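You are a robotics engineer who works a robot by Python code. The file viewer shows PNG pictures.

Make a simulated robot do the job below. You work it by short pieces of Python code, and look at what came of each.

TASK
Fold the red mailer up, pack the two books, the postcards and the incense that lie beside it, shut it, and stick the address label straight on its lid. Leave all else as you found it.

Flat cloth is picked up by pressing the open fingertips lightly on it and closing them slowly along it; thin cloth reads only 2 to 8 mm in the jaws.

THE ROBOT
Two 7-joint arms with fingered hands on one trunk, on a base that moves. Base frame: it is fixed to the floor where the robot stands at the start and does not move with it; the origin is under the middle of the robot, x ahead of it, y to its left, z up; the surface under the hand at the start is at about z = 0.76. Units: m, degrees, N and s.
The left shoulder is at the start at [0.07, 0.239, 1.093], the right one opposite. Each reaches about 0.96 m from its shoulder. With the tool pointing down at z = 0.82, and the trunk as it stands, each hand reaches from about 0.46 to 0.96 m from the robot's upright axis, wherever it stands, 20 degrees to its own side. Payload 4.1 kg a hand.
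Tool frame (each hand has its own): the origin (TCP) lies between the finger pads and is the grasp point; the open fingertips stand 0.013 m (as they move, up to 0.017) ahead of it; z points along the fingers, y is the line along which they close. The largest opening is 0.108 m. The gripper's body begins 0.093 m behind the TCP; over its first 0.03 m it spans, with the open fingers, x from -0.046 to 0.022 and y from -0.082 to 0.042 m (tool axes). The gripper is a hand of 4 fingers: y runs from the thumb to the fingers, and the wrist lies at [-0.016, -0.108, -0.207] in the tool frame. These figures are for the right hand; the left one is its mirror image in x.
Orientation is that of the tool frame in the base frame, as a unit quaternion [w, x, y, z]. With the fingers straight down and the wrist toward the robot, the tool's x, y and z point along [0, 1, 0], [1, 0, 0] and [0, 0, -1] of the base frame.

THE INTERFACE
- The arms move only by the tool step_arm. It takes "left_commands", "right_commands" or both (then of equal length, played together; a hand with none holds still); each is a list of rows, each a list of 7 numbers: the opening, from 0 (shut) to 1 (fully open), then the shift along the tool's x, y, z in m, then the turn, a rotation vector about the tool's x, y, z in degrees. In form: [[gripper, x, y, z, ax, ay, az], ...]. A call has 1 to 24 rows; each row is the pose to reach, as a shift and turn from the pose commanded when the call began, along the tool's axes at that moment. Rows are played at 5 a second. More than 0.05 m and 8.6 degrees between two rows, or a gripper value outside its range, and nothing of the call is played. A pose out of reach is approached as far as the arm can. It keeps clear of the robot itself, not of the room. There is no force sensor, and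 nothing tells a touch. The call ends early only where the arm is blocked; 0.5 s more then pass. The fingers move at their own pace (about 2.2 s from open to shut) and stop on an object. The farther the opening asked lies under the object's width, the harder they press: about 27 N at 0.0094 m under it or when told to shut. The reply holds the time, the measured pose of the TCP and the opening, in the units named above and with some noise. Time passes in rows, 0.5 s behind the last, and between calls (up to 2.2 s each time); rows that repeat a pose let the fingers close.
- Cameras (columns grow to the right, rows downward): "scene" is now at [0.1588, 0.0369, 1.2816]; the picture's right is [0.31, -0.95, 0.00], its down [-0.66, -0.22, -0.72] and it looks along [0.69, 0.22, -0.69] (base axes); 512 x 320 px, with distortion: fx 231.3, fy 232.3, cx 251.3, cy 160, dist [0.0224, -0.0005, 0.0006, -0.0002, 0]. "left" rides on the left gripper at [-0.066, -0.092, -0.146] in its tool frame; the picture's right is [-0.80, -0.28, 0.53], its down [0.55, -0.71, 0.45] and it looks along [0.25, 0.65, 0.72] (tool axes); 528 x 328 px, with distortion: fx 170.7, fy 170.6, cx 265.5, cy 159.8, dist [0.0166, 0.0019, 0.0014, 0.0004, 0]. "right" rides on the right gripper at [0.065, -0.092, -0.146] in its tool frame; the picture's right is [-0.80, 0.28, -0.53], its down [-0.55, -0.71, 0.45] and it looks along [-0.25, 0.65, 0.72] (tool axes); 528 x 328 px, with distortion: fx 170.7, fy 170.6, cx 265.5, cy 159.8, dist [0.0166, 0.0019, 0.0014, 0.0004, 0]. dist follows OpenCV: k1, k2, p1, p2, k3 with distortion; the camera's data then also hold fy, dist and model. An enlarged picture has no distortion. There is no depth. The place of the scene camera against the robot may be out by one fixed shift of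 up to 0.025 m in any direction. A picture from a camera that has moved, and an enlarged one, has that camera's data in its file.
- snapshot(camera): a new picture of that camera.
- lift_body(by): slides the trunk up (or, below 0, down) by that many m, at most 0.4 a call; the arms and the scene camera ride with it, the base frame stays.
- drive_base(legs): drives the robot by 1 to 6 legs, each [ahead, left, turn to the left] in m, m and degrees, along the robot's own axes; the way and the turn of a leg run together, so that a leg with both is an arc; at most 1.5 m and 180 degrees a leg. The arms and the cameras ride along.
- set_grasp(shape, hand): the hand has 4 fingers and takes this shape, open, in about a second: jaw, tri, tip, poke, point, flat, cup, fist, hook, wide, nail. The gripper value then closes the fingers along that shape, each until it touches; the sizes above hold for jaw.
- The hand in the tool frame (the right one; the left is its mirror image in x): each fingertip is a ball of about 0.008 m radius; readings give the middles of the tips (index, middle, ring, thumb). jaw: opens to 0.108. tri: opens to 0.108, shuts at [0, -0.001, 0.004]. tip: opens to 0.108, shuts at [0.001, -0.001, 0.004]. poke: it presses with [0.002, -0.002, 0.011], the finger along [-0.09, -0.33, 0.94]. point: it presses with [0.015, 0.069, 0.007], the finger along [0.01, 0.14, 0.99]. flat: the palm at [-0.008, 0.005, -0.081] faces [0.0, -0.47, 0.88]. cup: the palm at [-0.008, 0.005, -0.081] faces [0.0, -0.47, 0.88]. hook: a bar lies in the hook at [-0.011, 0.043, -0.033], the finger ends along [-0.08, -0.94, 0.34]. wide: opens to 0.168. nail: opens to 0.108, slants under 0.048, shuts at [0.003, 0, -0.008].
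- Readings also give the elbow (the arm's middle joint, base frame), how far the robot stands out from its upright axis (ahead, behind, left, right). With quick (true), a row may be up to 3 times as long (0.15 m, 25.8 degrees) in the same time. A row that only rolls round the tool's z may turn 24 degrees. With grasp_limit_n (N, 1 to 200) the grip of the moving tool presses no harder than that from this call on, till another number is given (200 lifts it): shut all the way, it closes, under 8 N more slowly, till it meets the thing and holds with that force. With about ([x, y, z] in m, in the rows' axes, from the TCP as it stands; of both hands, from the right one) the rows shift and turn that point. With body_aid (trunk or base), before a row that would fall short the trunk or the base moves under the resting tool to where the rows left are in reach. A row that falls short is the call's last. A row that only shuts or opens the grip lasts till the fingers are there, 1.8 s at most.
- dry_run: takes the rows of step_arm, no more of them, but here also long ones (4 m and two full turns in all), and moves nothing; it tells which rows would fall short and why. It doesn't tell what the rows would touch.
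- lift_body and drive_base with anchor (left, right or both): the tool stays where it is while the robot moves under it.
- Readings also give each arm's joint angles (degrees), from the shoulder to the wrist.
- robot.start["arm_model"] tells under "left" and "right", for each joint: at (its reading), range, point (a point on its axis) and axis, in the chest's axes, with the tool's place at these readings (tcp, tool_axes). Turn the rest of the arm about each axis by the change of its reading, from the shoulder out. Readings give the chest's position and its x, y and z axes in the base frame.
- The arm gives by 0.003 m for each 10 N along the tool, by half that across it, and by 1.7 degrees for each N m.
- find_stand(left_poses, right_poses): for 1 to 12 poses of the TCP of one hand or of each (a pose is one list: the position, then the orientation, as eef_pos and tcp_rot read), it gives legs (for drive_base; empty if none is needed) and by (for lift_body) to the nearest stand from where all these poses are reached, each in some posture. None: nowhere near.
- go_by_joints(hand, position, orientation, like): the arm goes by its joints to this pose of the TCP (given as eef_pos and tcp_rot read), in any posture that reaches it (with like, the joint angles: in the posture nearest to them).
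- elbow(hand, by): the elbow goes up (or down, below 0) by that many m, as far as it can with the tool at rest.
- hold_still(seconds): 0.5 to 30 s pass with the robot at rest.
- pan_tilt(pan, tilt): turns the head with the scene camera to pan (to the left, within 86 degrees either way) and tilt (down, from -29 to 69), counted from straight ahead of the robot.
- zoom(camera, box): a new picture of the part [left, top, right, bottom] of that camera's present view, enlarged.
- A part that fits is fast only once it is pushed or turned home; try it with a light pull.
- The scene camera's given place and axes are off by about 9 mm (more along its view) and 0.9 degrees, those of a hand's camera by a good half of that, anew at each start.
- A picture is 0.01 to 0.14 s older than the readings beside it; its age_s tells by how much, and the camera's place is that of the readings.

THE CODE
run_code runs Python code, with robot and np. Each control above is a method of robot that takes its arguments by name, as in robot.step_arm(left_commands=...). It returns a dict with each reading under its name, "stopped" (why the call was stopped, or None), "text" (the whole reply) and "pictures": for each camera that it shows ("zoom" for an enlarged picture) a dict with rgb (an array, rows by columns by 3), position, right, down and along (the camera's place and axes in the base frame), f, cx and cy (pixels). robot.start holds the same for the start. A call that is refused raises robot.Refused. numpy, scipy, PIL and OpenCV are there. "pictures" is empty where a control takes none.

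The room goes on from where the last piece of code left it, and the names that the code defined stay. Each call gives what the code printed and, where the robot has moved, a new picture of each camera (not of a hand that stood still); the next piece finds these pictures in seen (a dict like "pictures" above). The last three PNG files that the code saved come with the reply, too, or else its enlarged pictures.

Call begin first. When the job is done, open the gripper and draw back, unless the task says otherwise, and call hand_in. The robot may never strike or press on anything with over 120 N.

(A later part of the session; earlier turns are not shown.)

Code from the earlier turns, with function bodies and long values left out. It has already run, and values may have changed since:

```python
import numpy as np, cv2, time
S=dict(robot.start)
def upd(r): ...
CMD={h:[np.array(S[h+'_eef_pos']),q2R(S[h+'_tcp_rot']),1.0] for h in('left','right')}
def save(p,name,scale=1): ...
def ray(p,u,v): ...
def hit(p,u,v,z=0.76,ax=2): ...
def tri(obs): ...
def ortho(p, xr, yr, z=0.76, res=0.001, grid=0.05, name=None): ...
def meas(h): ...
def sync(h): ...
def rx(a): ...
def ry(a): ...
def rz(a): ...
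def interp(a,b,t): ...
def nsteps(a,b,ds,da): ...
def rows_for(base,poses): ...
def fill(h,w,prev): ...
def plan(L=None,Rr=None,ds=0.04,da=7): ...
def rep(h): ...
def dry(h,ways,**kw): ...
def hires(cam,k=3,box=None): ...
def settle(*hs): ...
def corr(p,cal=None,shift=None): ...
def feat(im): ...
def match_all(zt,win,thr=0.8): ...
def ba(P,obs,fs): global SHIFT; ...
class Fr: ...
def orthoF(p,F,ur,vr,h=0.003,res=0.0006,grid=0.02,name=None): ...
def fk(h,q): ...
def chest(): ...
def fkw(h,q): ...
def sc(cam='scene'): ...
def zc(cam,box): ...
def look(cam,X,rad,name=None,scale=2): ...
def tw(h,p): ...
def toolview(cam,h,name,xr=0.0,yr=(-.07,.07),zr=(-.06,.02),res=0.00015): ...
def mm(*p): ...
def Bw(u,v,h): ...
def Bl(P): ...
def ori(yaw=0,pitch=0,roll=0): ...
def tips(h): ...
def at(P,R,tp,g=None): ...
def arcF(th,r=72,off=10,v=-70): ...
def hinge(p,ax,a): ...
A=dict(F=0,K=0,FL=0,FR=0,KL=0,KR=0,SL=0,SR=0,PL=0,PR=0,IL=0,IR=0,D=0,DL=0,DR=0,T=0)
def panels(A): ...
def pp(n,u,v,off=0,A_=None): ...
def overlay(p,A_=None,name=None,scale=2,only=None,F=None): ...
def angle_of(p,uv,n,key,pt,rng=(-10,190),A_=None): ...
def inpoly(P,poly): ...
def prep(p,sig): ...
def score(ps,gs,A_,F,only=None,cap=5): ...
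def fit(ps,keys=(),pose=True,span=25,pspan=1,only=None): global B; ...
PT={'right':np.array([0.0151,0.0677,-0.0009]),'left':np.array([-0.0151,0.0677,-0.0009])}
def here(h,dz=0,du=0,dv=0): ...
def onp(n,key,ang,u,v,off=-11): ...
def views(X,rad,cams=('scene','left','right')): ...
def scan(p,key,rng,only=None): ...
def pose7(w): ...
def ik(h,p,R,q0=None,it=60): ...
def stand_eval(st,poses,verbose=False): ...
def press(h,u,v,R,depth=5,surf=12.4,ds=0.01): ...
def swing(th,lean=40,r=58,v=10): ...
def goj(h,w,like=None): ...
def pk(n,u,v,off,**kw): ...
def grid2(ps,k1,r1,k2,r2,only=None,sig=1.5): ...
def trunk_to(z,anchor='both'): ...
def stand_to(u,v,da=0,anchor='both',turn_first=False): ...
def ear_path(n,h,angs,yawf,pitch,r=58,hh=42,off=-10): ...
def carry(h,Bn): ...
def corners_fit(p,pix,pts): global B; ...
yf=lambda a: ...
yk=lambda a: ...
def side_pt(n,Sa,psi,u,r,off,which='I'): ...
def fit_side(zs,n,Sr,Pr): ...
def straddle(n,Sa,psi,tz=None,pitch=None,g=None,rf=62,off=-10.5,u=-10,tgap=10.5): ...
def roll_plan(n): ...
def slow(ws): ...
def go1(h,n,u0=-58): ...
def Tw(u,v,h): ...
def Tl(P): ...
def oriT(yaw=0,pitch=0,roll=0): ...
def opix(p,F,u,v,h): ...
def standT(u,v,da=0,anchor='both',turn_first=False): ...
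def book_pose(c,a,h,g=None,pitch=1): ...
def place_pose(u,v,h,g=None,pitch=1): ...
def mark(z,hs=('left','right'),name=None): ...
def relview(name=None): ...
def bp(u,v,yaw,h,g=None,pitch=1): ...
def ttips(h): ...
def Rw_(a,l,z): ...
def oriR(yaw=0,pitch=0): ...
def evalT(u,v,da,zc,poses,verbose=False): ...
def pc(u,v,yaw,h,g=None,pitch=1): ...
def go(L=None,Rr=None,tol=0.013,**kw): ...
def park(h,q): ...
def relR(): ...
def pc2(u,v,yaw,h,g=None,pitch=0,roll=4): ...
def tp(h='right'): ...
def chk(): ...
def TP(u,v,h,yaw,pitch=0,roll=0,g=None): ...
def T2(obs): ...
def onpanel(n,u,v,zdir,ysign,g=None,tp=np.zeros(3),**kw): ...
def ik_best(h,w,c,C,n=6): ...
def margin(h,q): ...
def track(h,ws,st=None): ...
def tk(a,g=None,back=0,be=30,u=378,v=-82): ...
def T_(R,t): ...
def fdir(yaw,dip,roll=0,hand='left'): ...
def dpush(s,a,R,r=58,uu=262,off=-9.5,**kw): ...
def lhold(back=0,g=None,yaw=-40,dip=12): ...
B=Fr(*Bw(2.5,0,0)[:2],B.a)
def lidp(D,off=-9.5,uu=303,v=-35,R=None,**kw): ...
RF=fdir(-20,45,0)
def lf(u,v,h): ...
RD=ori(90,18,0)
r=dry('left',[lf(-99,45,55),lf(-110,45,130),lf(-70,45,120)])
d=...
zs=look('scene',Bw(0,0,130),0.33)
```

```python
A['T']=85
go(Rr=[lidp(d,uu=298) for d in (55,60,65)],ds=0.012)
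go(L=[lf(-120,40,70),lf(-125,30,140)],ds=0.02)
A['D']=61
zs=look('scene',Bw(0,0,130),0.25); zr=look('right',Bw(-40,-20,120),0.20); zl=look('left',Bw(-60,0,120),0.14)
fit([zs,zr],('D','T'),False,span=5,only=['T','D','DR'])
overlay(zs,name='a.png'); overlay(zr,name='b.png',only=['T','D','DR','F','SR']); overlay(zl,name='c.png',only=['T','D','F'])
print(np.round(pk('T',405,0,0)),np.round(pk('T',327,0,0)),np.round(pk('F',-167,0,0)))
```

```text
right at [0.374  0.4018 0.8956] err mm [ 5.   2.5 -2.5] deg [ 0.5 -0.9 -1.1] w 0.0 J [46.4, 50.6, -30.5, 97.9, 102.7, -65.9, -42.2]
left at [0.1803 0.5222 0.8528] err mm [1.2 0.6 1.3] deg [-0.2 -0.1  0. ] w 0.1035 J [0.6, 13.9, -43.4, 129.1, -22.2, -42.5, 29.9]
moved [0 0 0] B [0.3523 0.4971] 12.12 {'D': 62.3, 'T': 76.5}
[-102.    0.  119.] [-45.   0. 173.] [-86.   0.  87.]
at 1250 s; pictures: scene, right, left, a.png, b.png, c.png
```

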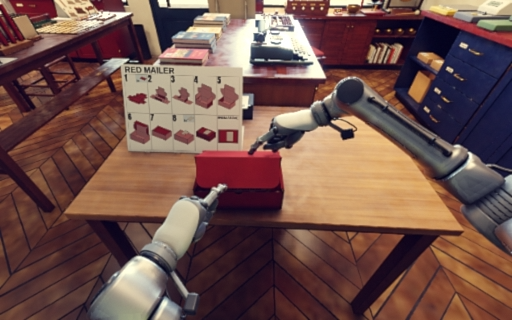

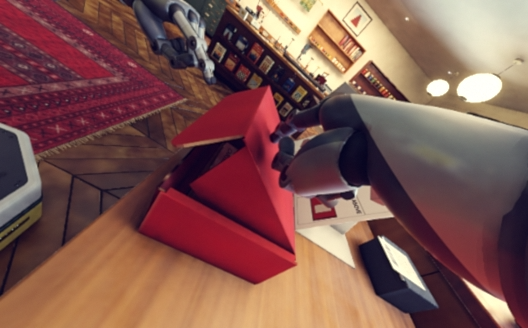

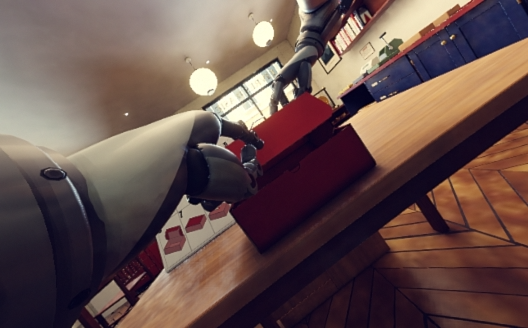

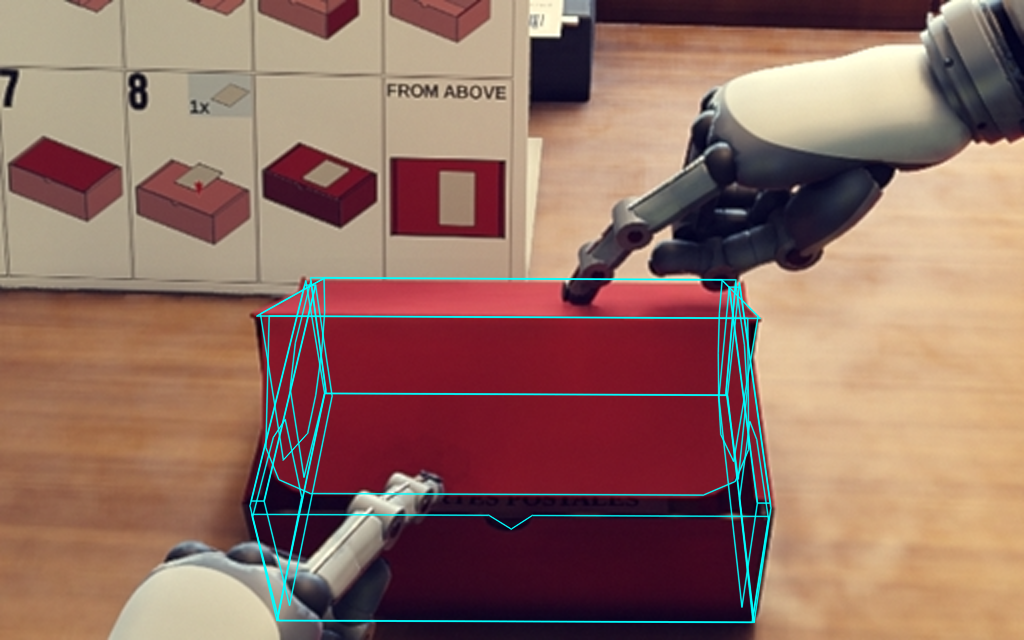

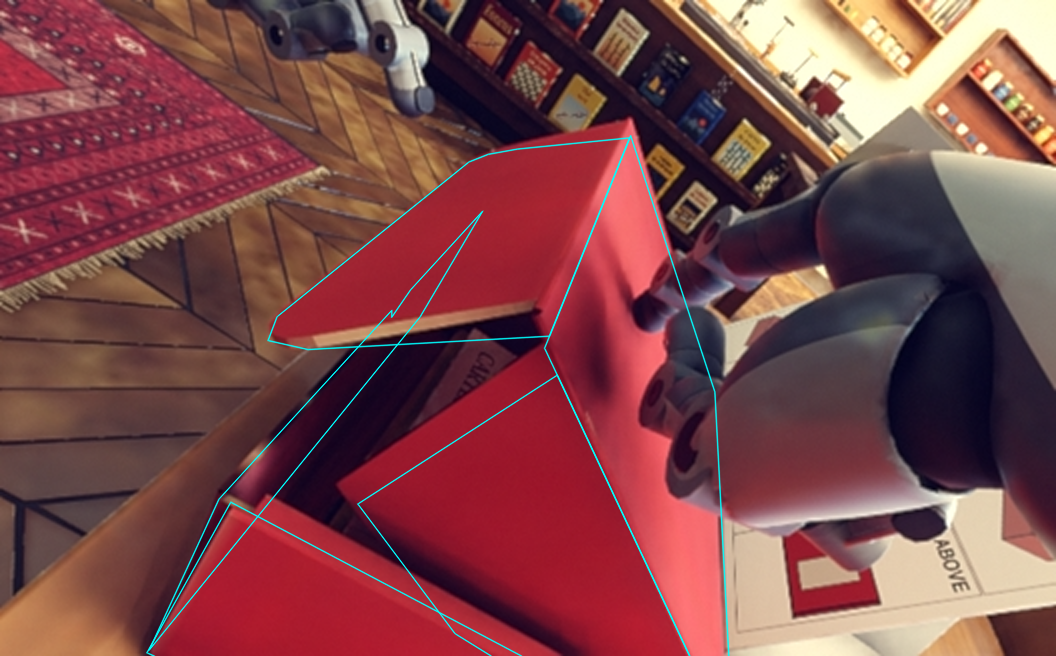

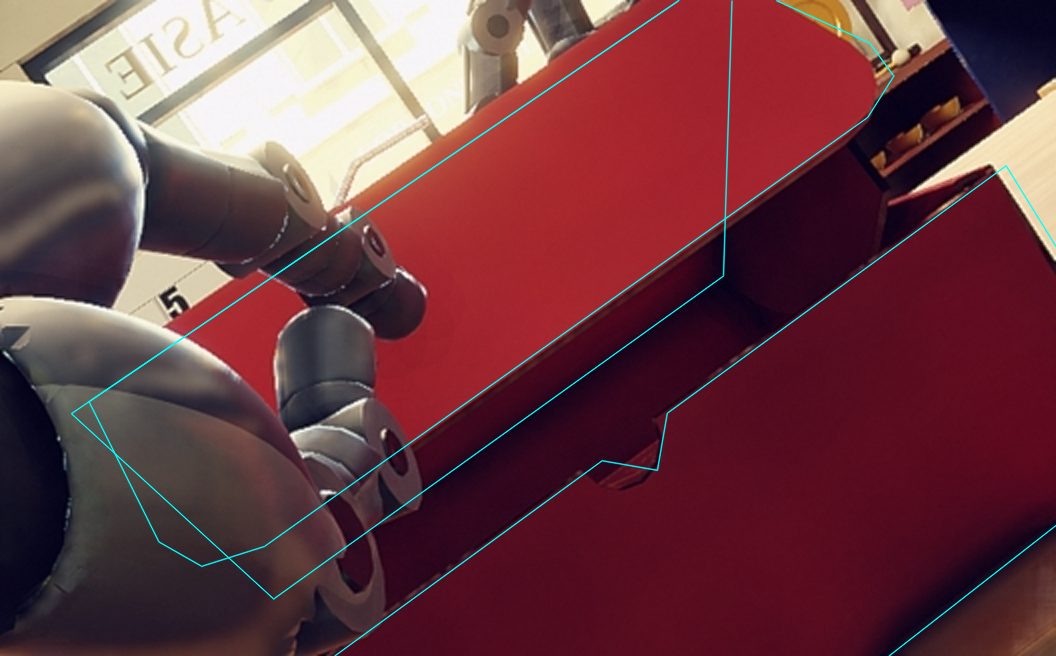

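```python
A.update(K=88.5,D=55,T=85)
fit([zs,zr,zl],('D','T'),False,span=3,only=['T','D','DR'])
overlay(zs,name='a.png',only=['T','D','DR','F','SR']); overlay(zr,name='b.png',only=['T','D','DR','F','SR']); overlay(zl,name='c.png',only=['T','D','F'])
print(np.round(pk('T',405,0,0)),np.round(pk('T',327,0,0)),np.round(pk('F',-167,0,0)))
print(np.round(tips('right')[0]), np.round(pk('D',298,-35,-9.5)))
```

```text
moved [0 0 0] B [0.3523 0.4971] 12.12 {'D': 57.6, 'T': 81.2}
[-101.    0.  118.] [-48.   0. 176.] [-86.   0.  87.]
[-13. -33. 156.] [-19. -35. 167.]
at 1250 s; pictures: a.png, b.png, c.png
```

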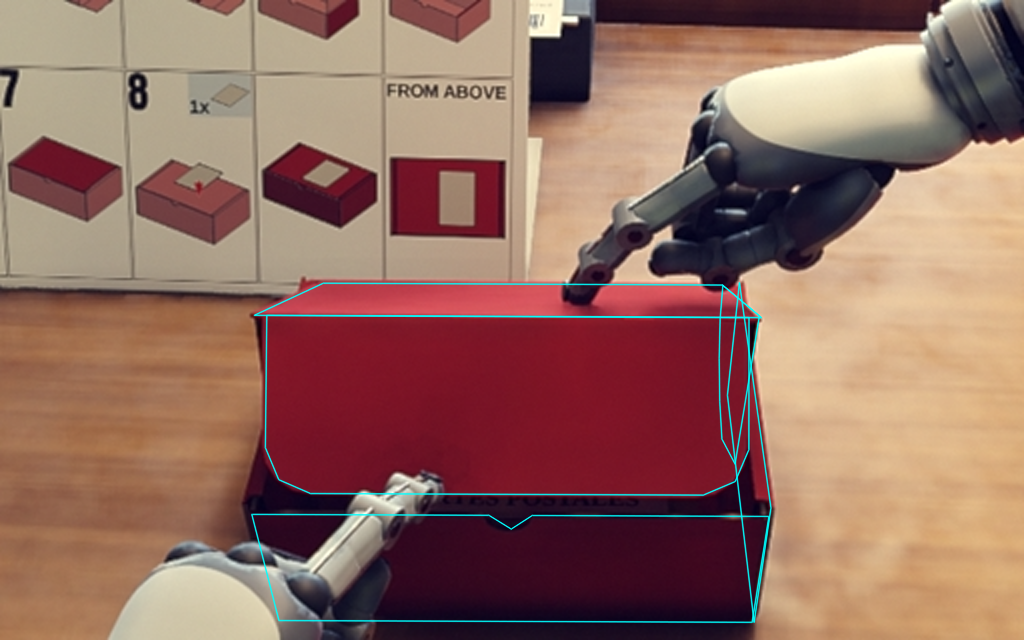

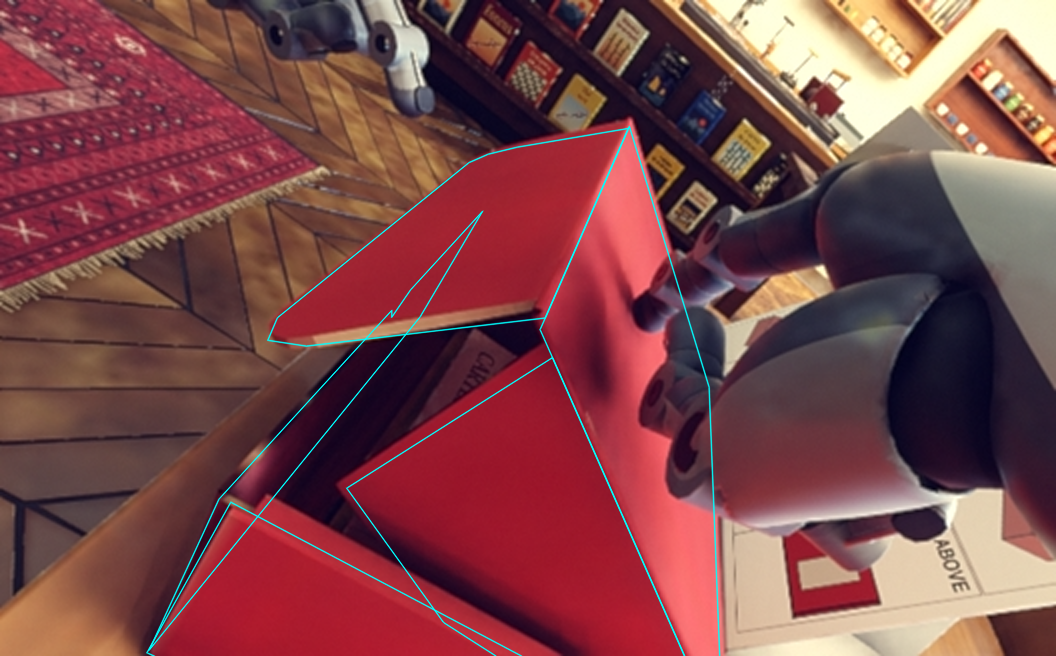

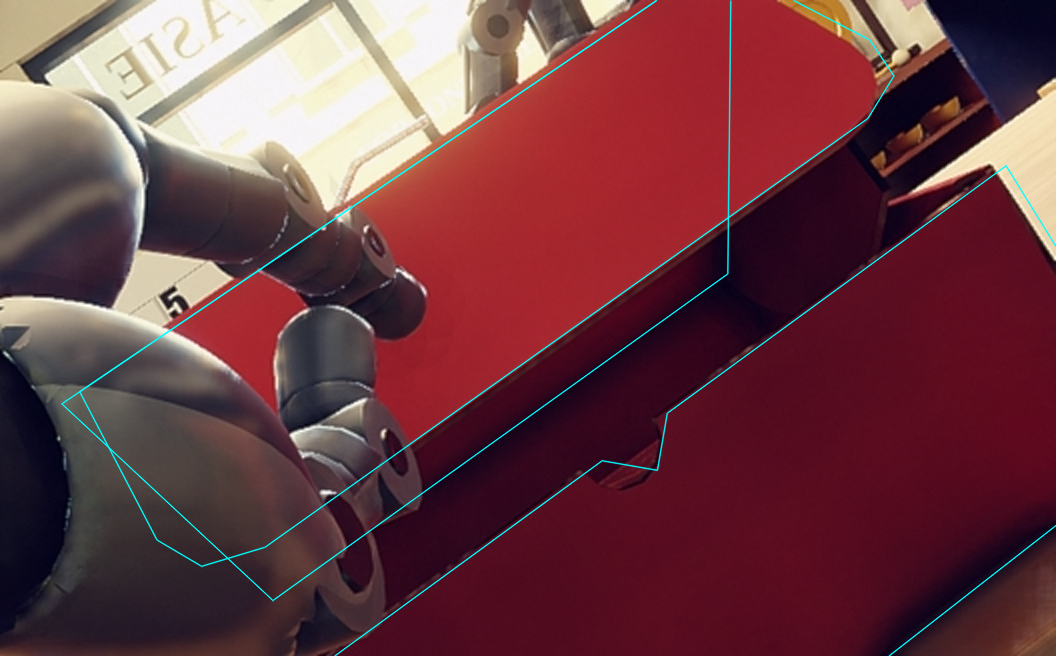

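```python
def tf(a,r=60,off=-9.5,v=25,**kw): return at(pk('T',327+r,v,off,T=a,**kw),RF,np.array(PT['left']))
go(L=[tf(81,off=-16)],ds=0.012)
go(L=[tf(a) for a in (81,87,93,99,104)],ds=0.006)
A['T']=102
zs=look('scene',Bw(0,0,130),0.25); zr=look('right',Bw(-40,-20,120),0.20); zl=look('left',Bw(-60,0,120),0.14)
fit([zs,zr,zl],('D','T'),False,span=5,only=['T','D','DR'])
overlay(zs,name='a.png',only=['T','D','DR','F','SR']); overlay(zr,name='b.png',only=['T','D','DR','F','SR']); overlay(zl,name='c.png',only=['T','D','F'])
print(np.round(pk('T',405,0,0)),np.round(pk('T',327,0,0)),np.round(tips('left')[0]))
```

```text
left at [0.2044 0.5193 0.8556] err mm [ 0.8 -2.5  1.4] deg [-0.2  0.1 -0.2] w 0.1035 J [4.0, 12.6, -42.5, 126.2, -20.6, -43.1, 30.0]
left at [0.2267 0.5248 0.8359] err mm [ 0.4 -1.8  1.8] deg [-0.3 -0.2 -0.2] w 0.0002 J [5.7, 13.2, -42.0, 120.1, -22.2, -38.1, 33.9]
moved [0 0 0] B [0.3523 0.4971] 12.12 {'D': 58.7, 'T': 103.2}
[-76.   0. 100.] [-50.   0. 173.] [-78.  23. 124.]
at 1253 s; pictures: scene, right, left, a.png, b.png, c.png
```

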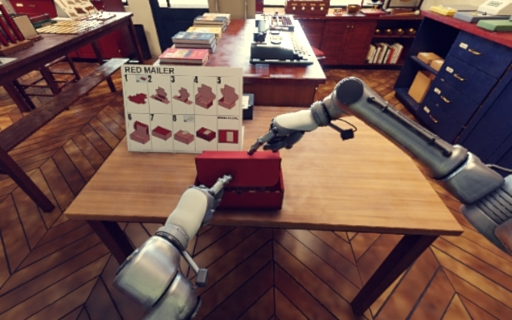

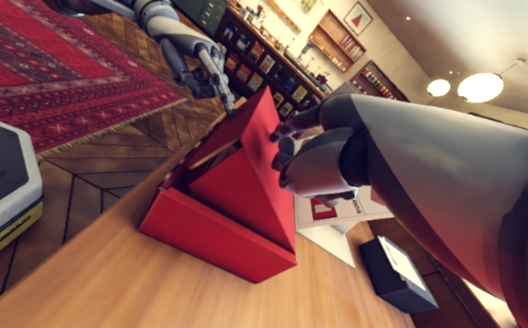

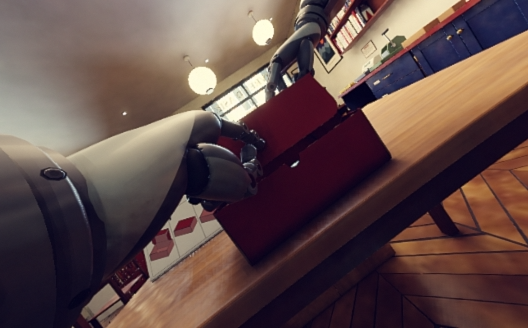

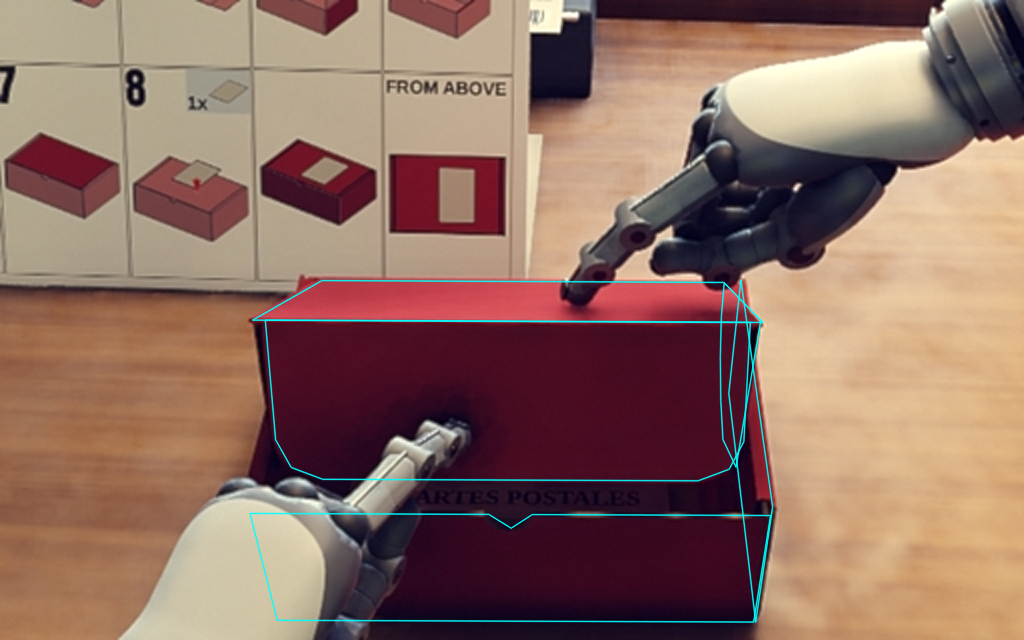

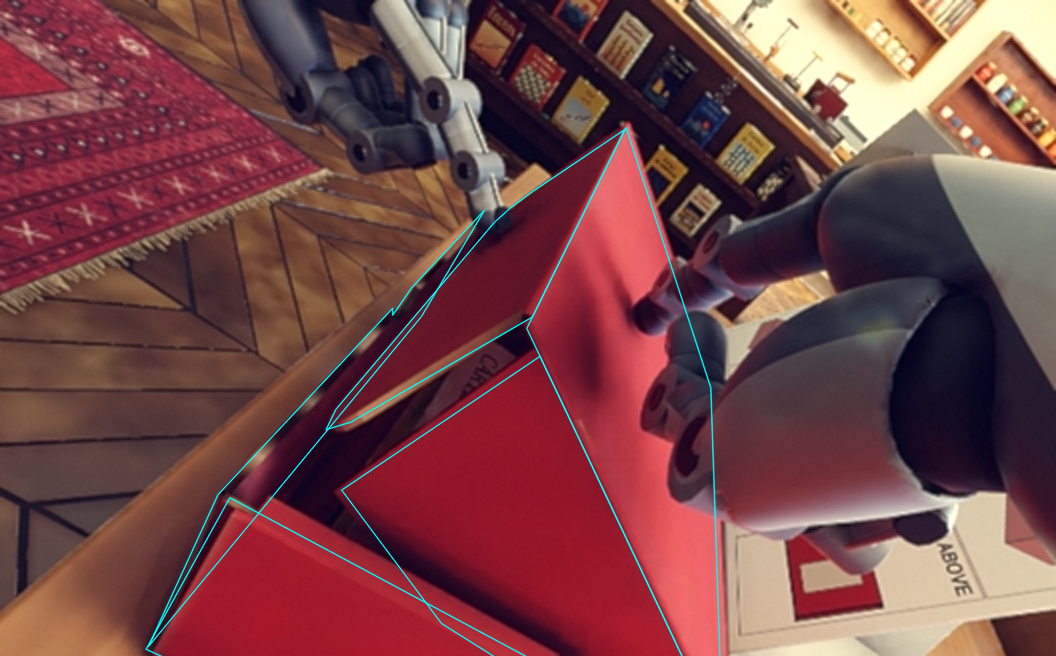

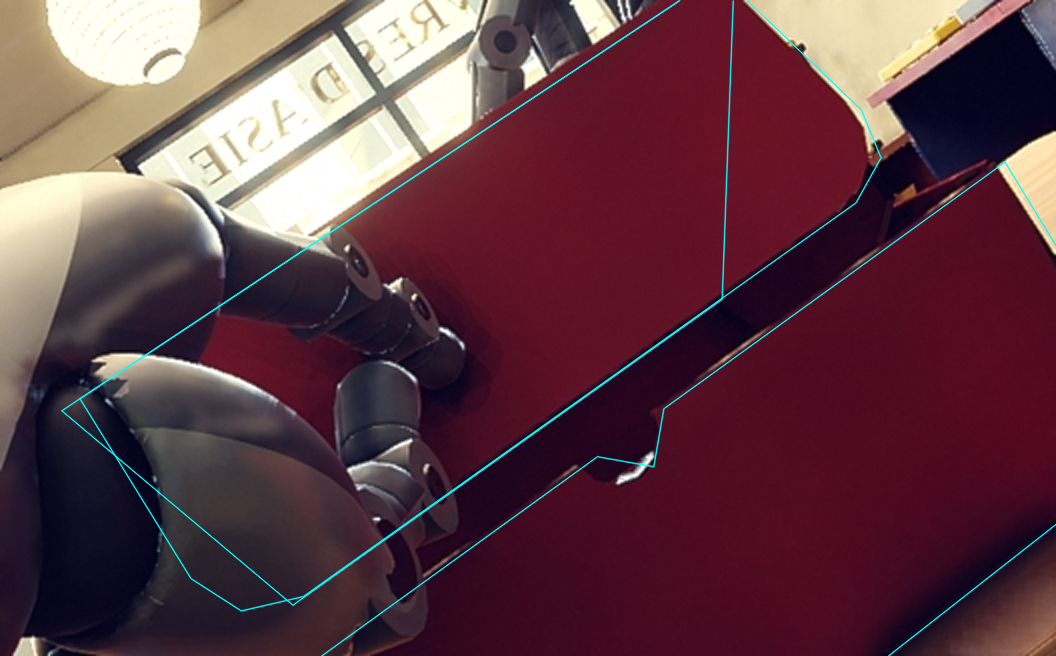

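```python
pr=CMD['right'][0].copy(); pl=CMD['left'][0].copy(); D0=A['D']
def rd(dl): return (pr+Bw(*pk('D',292,-35,-9.5,D=D0+dl))-Bw(*pk('D',292,-35,-9.5,D=D0)),RD,None)
def ld(du,dh): return (pl+B.R@np.array([du,0,dh])/1000,RF,None)
go(L=[ld(0,-6),ld(-0.5,-12),ld(-1,-18)],Rr=[rd(3),rd(6),rd(9)],ds=0.01)
A['D']=D0+8.5; A['T']=98
zs=look('scene',Bw(0,0,130),0.25); zr=look('right',Bw(-40,-20,120),0.20); zl=look('left',Bw(-60,0,110),0.14)
fit([zs,zr,zl],('D',),False,span=4,only=['T','D','DR'])
save(zs,'a.png'); overlay(zr,name='b.png',only=['T','D','DR','F','SR']); save(zl,'c.png')
print(np.round(pk('T',405,0,0)),np.round(pk('T',327,0,0)),np.round(tips('left')[0]))
```

```text
left at [0.2258 0.525  0.8169] err mm [ 0.5 -1.4  0.8] deg [-0.  -0.3 -0.4] w 0.1039 J [4.1, 12.8, -41.6, 117.8, -23.2, -34.7, 33.9]
right at [0.3638 0.3998 0.8776] err mm [ 5.3  2.7 -3.8] deg [ 0.4 -0.9 -1.1] w 0.0 J [44.7, 51.3, -31.9, 99.6, 102.3, -63.8, -42.5]
moved [0 0 0] B [0.3523 0.4971] 12.12 {'D': 67.0}
[-83.   0.  78.] [-61.   0. 153.] [-79.  23. 103.]
at 1254 s; pictures: scene, right, left, a.png, b.png, c.png
```

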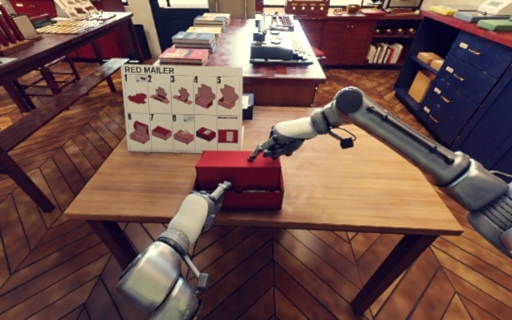

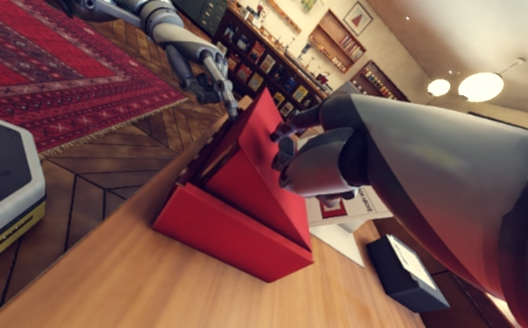

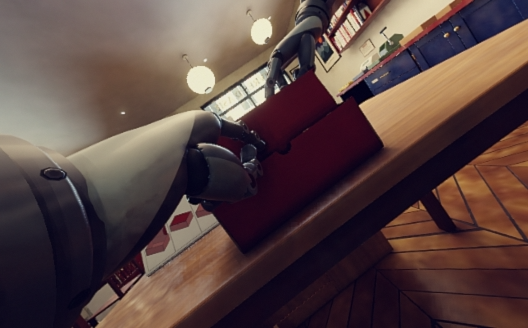

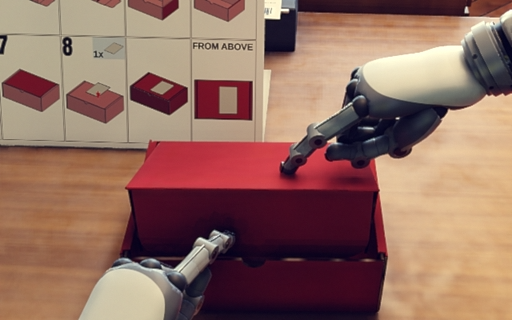

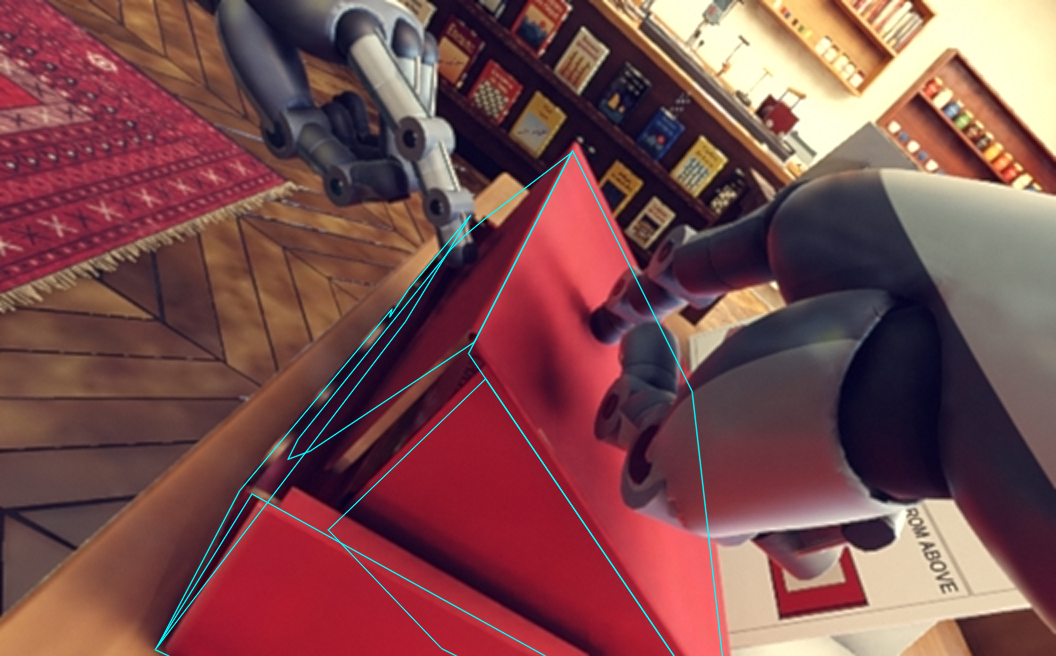

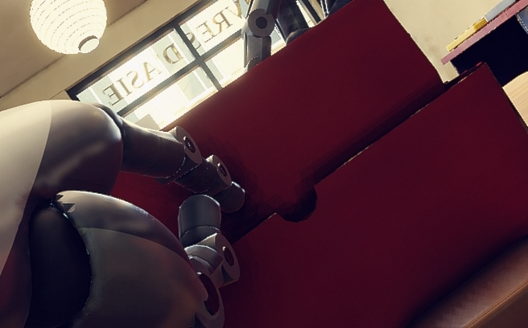

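```python
go(L=[ld(-5,-18),ld(-12,-15),ld(-35,-5)],Rr=[rd(11),rd(13),rd(13)],ds=0.01)
go(L=[lf(-125,45,70),lf(-102,45,55)],ds=0.02)
for dl in (17,21,25):
    go(Rr=[rd(dl)],ds=0.008)
A['D']=D0+24.5; A['T']=90
zs=look('scene',Bw(0,0,90),0.22); zr=look('right',Bw(-40,-20,90),0.20)
fit([zs,zr],('D',),False,span=4,only=['D'])
save(zs,'a.png',2); overlay(zr,name='b.png',only=['D','F','SR'])
print(np.round(pk('T',327,0,0)),np.round(tips('right')[0]))
```

```text
left at [0.1934 0.5192 0.8313] err mm [ 1.3 -0.1  2.2] deg [-0.3  0.1 -0.1] w 0.0 J [0.8, 13.7, -43.5, 124.0, -24.6, -38.2, 33.0]
right at [0.3594 0.4003 0.8694] err mm [ 4.7  4.  -4.1] deg [ 0.4 -0.9 -1.1] w 0.1036 J [43.7, 51.3, -32.0, 100.2, 101.8, -63.1, -42.7]
left at [0.2    0.5406 0.7673] err mm [ 1.6 -0.5  0.8] deg [-0.3  0.1 -0.1] w 0.0 J [-3.0, 13.3, -39.3, 114.5, -25.4, -24.9, 33.6]
right at [0.357  0.3994 0.8628] err mm [ 5.5  3.8 -2.5] deg [ 0.4 -0.9 -1.1] w 0.0 J [42.9, 51.2, -32.2, 100.6, 101.3, -62.6, -43.0]
right at [0.3539 0.3973 0.8548] err mm [ 5.1  2.3 -2.2] deg [ 0.4 -0.9 -1.1] w 0.1036 J [42.0, 51.0, -32.4, 100.8, 100.8, -62.1, -43.3]
right at [0.3506 0.398  0.8455] err mm [ 3.9  3.5 -2.9] deg [ 0.4 -0.9 -1.1] w 0.1036 J [41.2, 50.7, -32.6, 100.9, 100.4, -61.7, -43.8]
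moved [0 0 0] B [0.3523 0.4971] 12.12 {'D': 84.4}
[-75.   0. 106.] [-36. -33. 106.]
at 1260 s; pictures: scene, right, left, a.png, b.png
```

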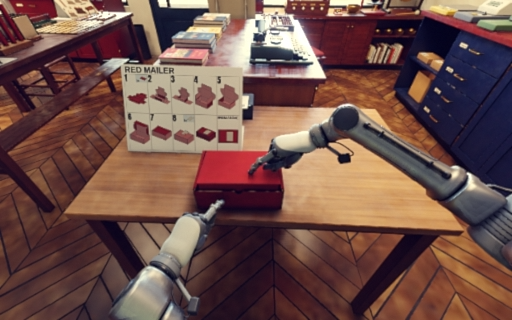

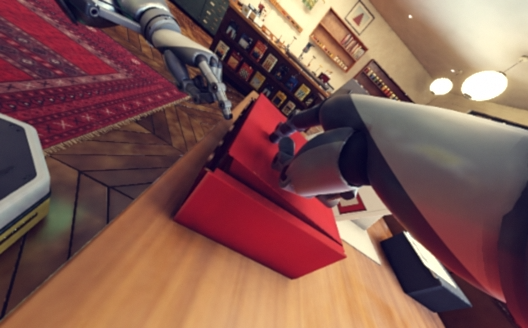

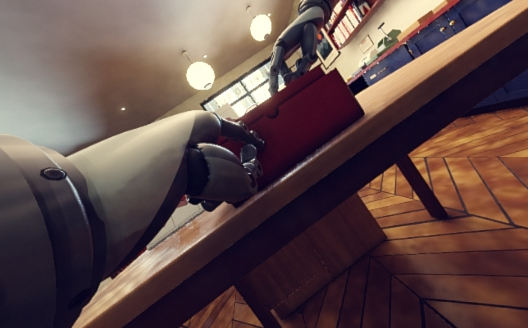

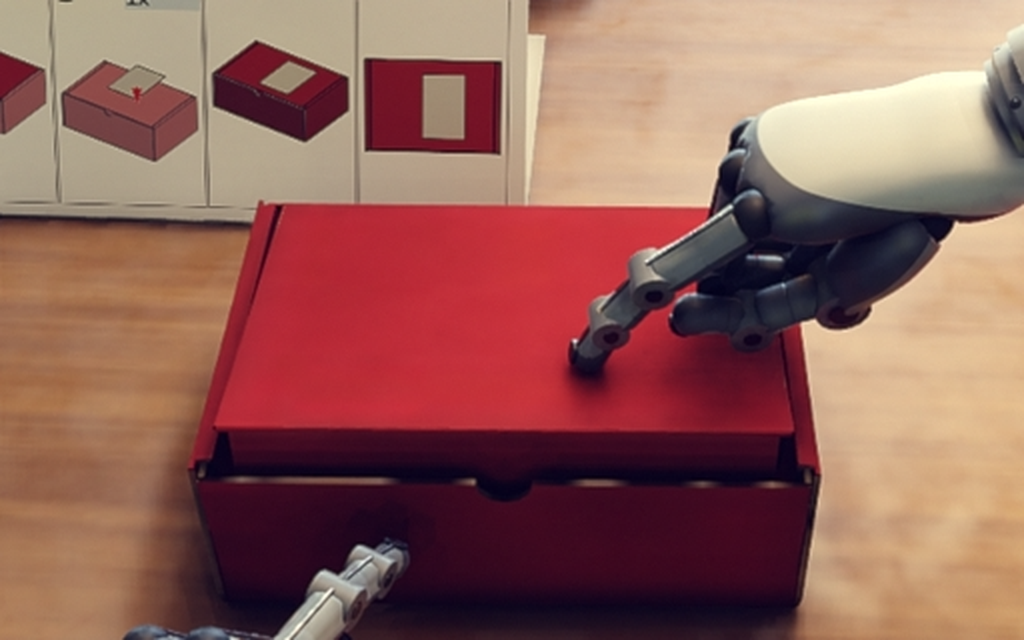

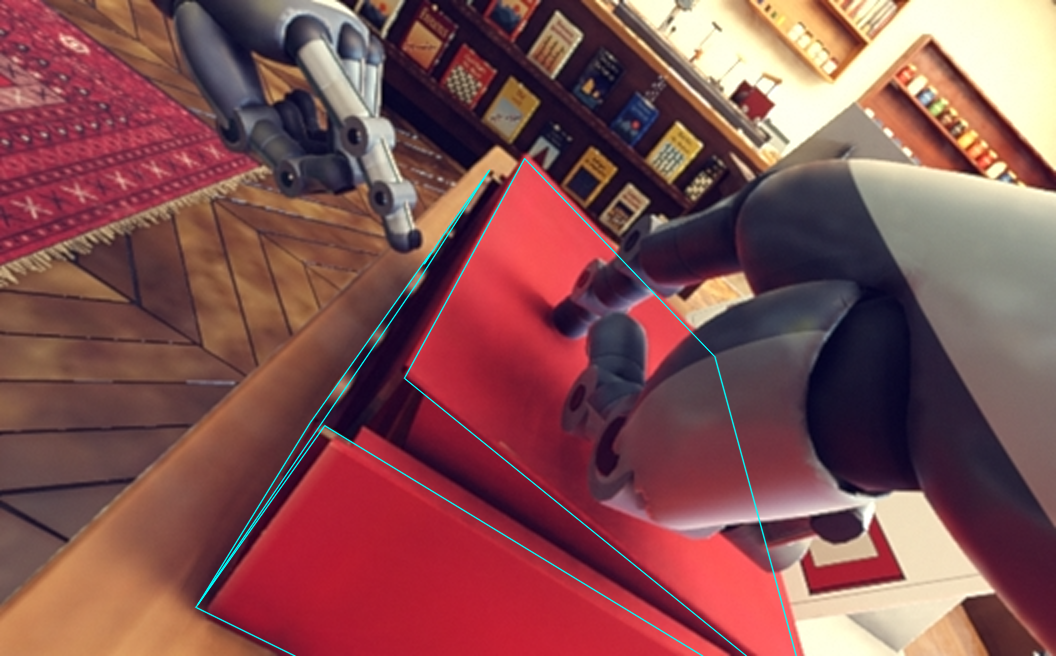

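```python
for dl in (27,29,31,32.5,34,35.5):
    go(Rr=[rd(dl)],ds=0.008)
    p,R=meas('right'); print(dl,np.round(tips('right')[0],1),S['right_fingertips'][0])
    if (p-CMD['right'][0])[2]>0.000: break
A['D']=min(D0+dl,93)
zs=look('scene',Bw(0,0,90),0.18); zr=look('right',Bw(-40,-20,90),0.20); zl=look('left',Bw(-83,0,80),0.14)
save(zs,'a.png',2); save(zr,'b.png',2); save(zl,'c.png',2)
```

```text
right at [0.3519 0.3974 0.8417] err mm [ 6.   3.  -2.4] deg [ 0.5 -0.9 -1. ] w 0.0 J [40.9, 50.5, -32.7, 100.7, 100.3, -61.6, -44.3]
27 [-34.7 -34.1 101.3] [0.0141, 0.0661, 0.0009]
right at [0.3496 0.3972 0.8374] err mm [ 4.4  3.  -2.3] deg [ 0.5 -0.9 -1. ] w 0.1037 J [40.6, 50.4, -32.8, 100.5, 100.1, -61.4, -44.7]
29 [-38.  -32.6  98.5] [0.0151, 0.0677, -0.0001]
right at [0.3503 0.396  0.8329] err mm [ 5.6  1.9 -2.4] deg [ 0.5 -0.9 -1. ] w 0.0 J [40.3, 50.2, -33.0, 100.4, 99.9, -61.2, -45.0]
31 [-37.5 -33.9  94. ] [0.0151, 0.0677, -0.0001]
right at [0.3496 0.3978 0.8293] err mm [ 5.2  3.8 -2.8] deg [ 0.5 -0.9 -1. ] w 0.0 J [40.1, 49.9, -33.1, 100.1, 99.8, -61.1, -45.4]
32.5 [-37.8 -32.9  90. ] [0.015, 0.0667, 0.0]
right at [0.3498 0.3965 0.827 ] err mm [ 5.7  2.5 -1.8] deg [ 0.6 -0.8 -1. ] w 0.0 J [39.9, 49.8, -33.0, 100.1, 99.8, -61.0, -45.7]
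34 [-37.4 -33.2  88. ] [0.0146, 0.0678, 0.0002]
right at [0.3496 0.3976 0.8235] err mm [ 5.6  3.6 -1.9] deg [ 0.9 -0.8 -1.2] w 0.0 J [39.6, 49.6, -32.8, 99.7, 100.1, -60.9, -46.2]
35.5 [-37.4 -31.8  86.9] [0.0148, 0.0688, -0.0016]
at 1263 s; pictures: scene, right, a.png, b.png, c.png
```

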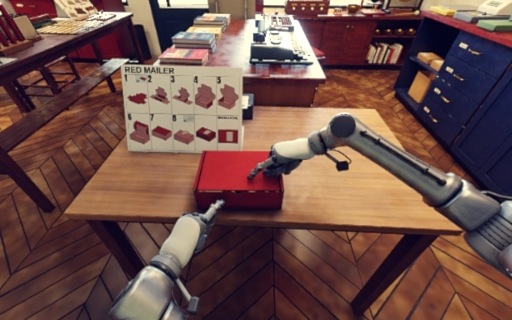

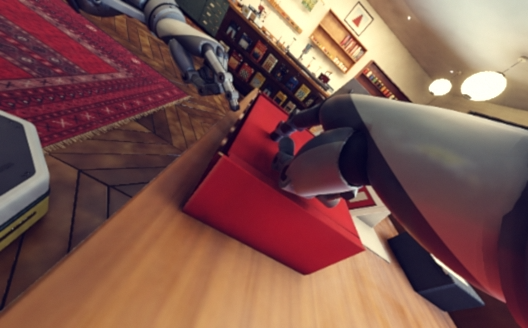

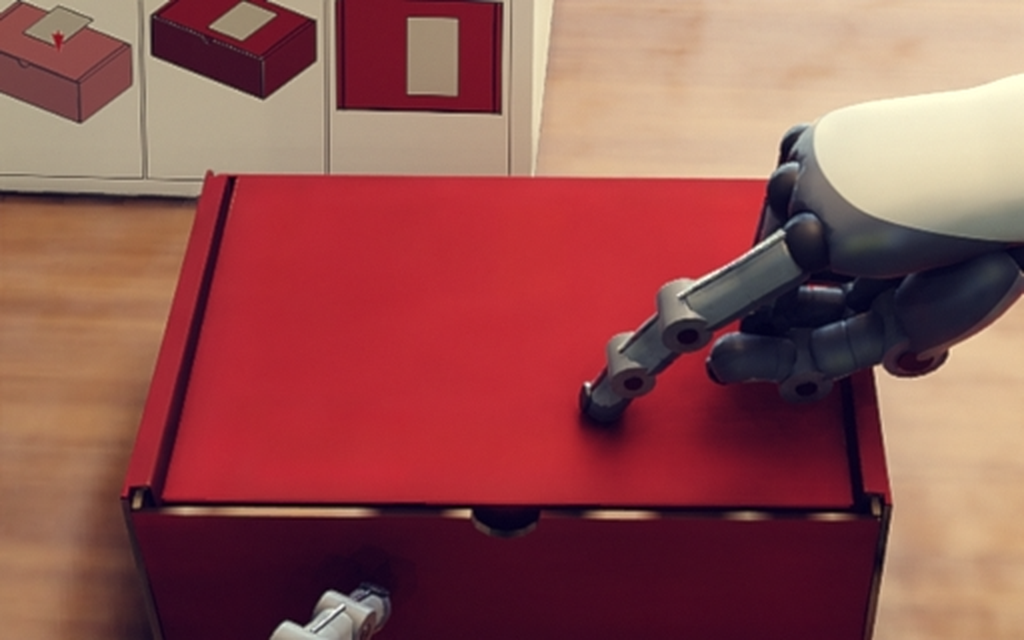

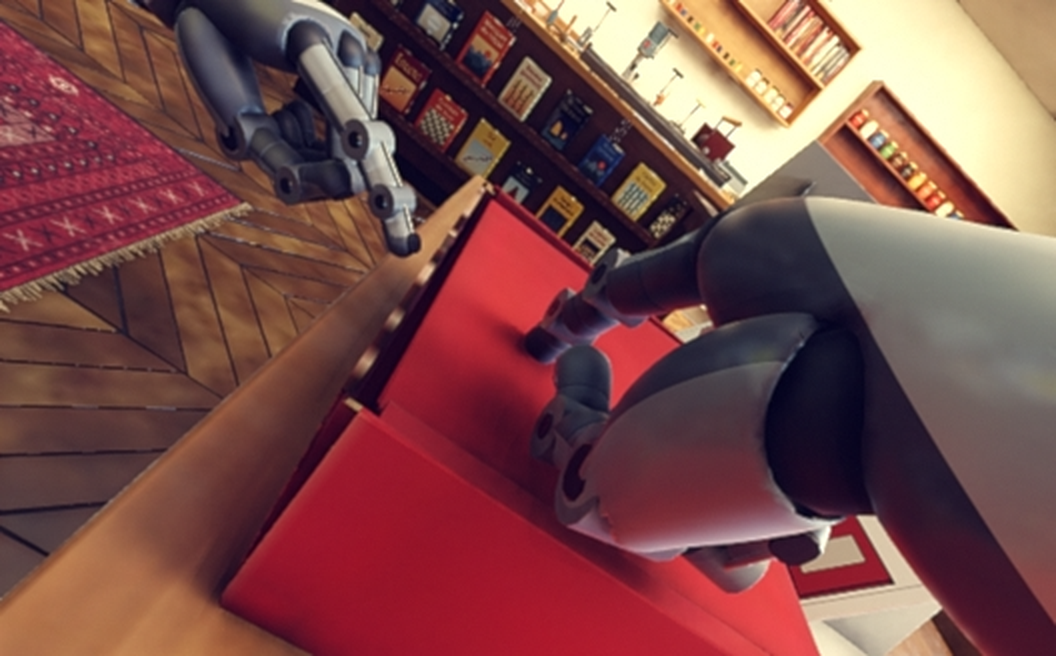

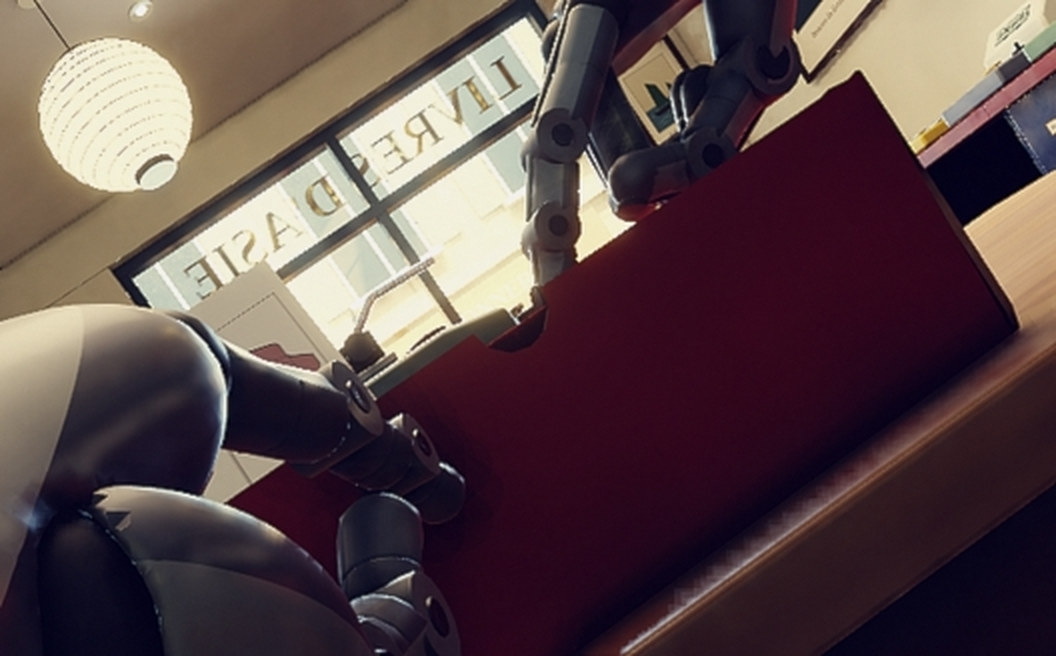

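```python
upd(robot.hold_still(seconds=20))
p1=CMD['right'][0].copy()
go(Rr=[(p1+[0,0,0.01],RD,None),(p1+[0,0,0.025],RD,None)],ds=0.003)
go(Rr=[(p1+[0,0,0.06],RD,None)],ds=0.01)
upd(robot.hold_still(seconds=2))
zs=look('scene',Bw(0,0,90),0.18); zr=look('right',Bw(-40,-20,90),0.20); zl=look('left',Bw(-83,0,80),0.14)
save(zs,'a.png',2); save(zr,'b.png',2); save(zl,'c.png',2)
```

```text
right at [0.3493 0.3963 0.8473] err mm [ 5.3  2.3 -3.1] deg [ 0.3 -1.  -1. ] w 0.1039 J [41.1, 50.8, -32.4, 101.5, 100.1, -61.9, -43.4]
right at [0.3487 0.3963 0.8825] err mm [ 4.7  2.3 -2.9] deg [ 0.3 -1.  -1. ] w 0.1039 J [43.1, 52.3, -31.0, 103.5, 101.2, -63.4, -40.1]
at 1289 s; pictures: scene, right, a.png, b.png, c.png
```

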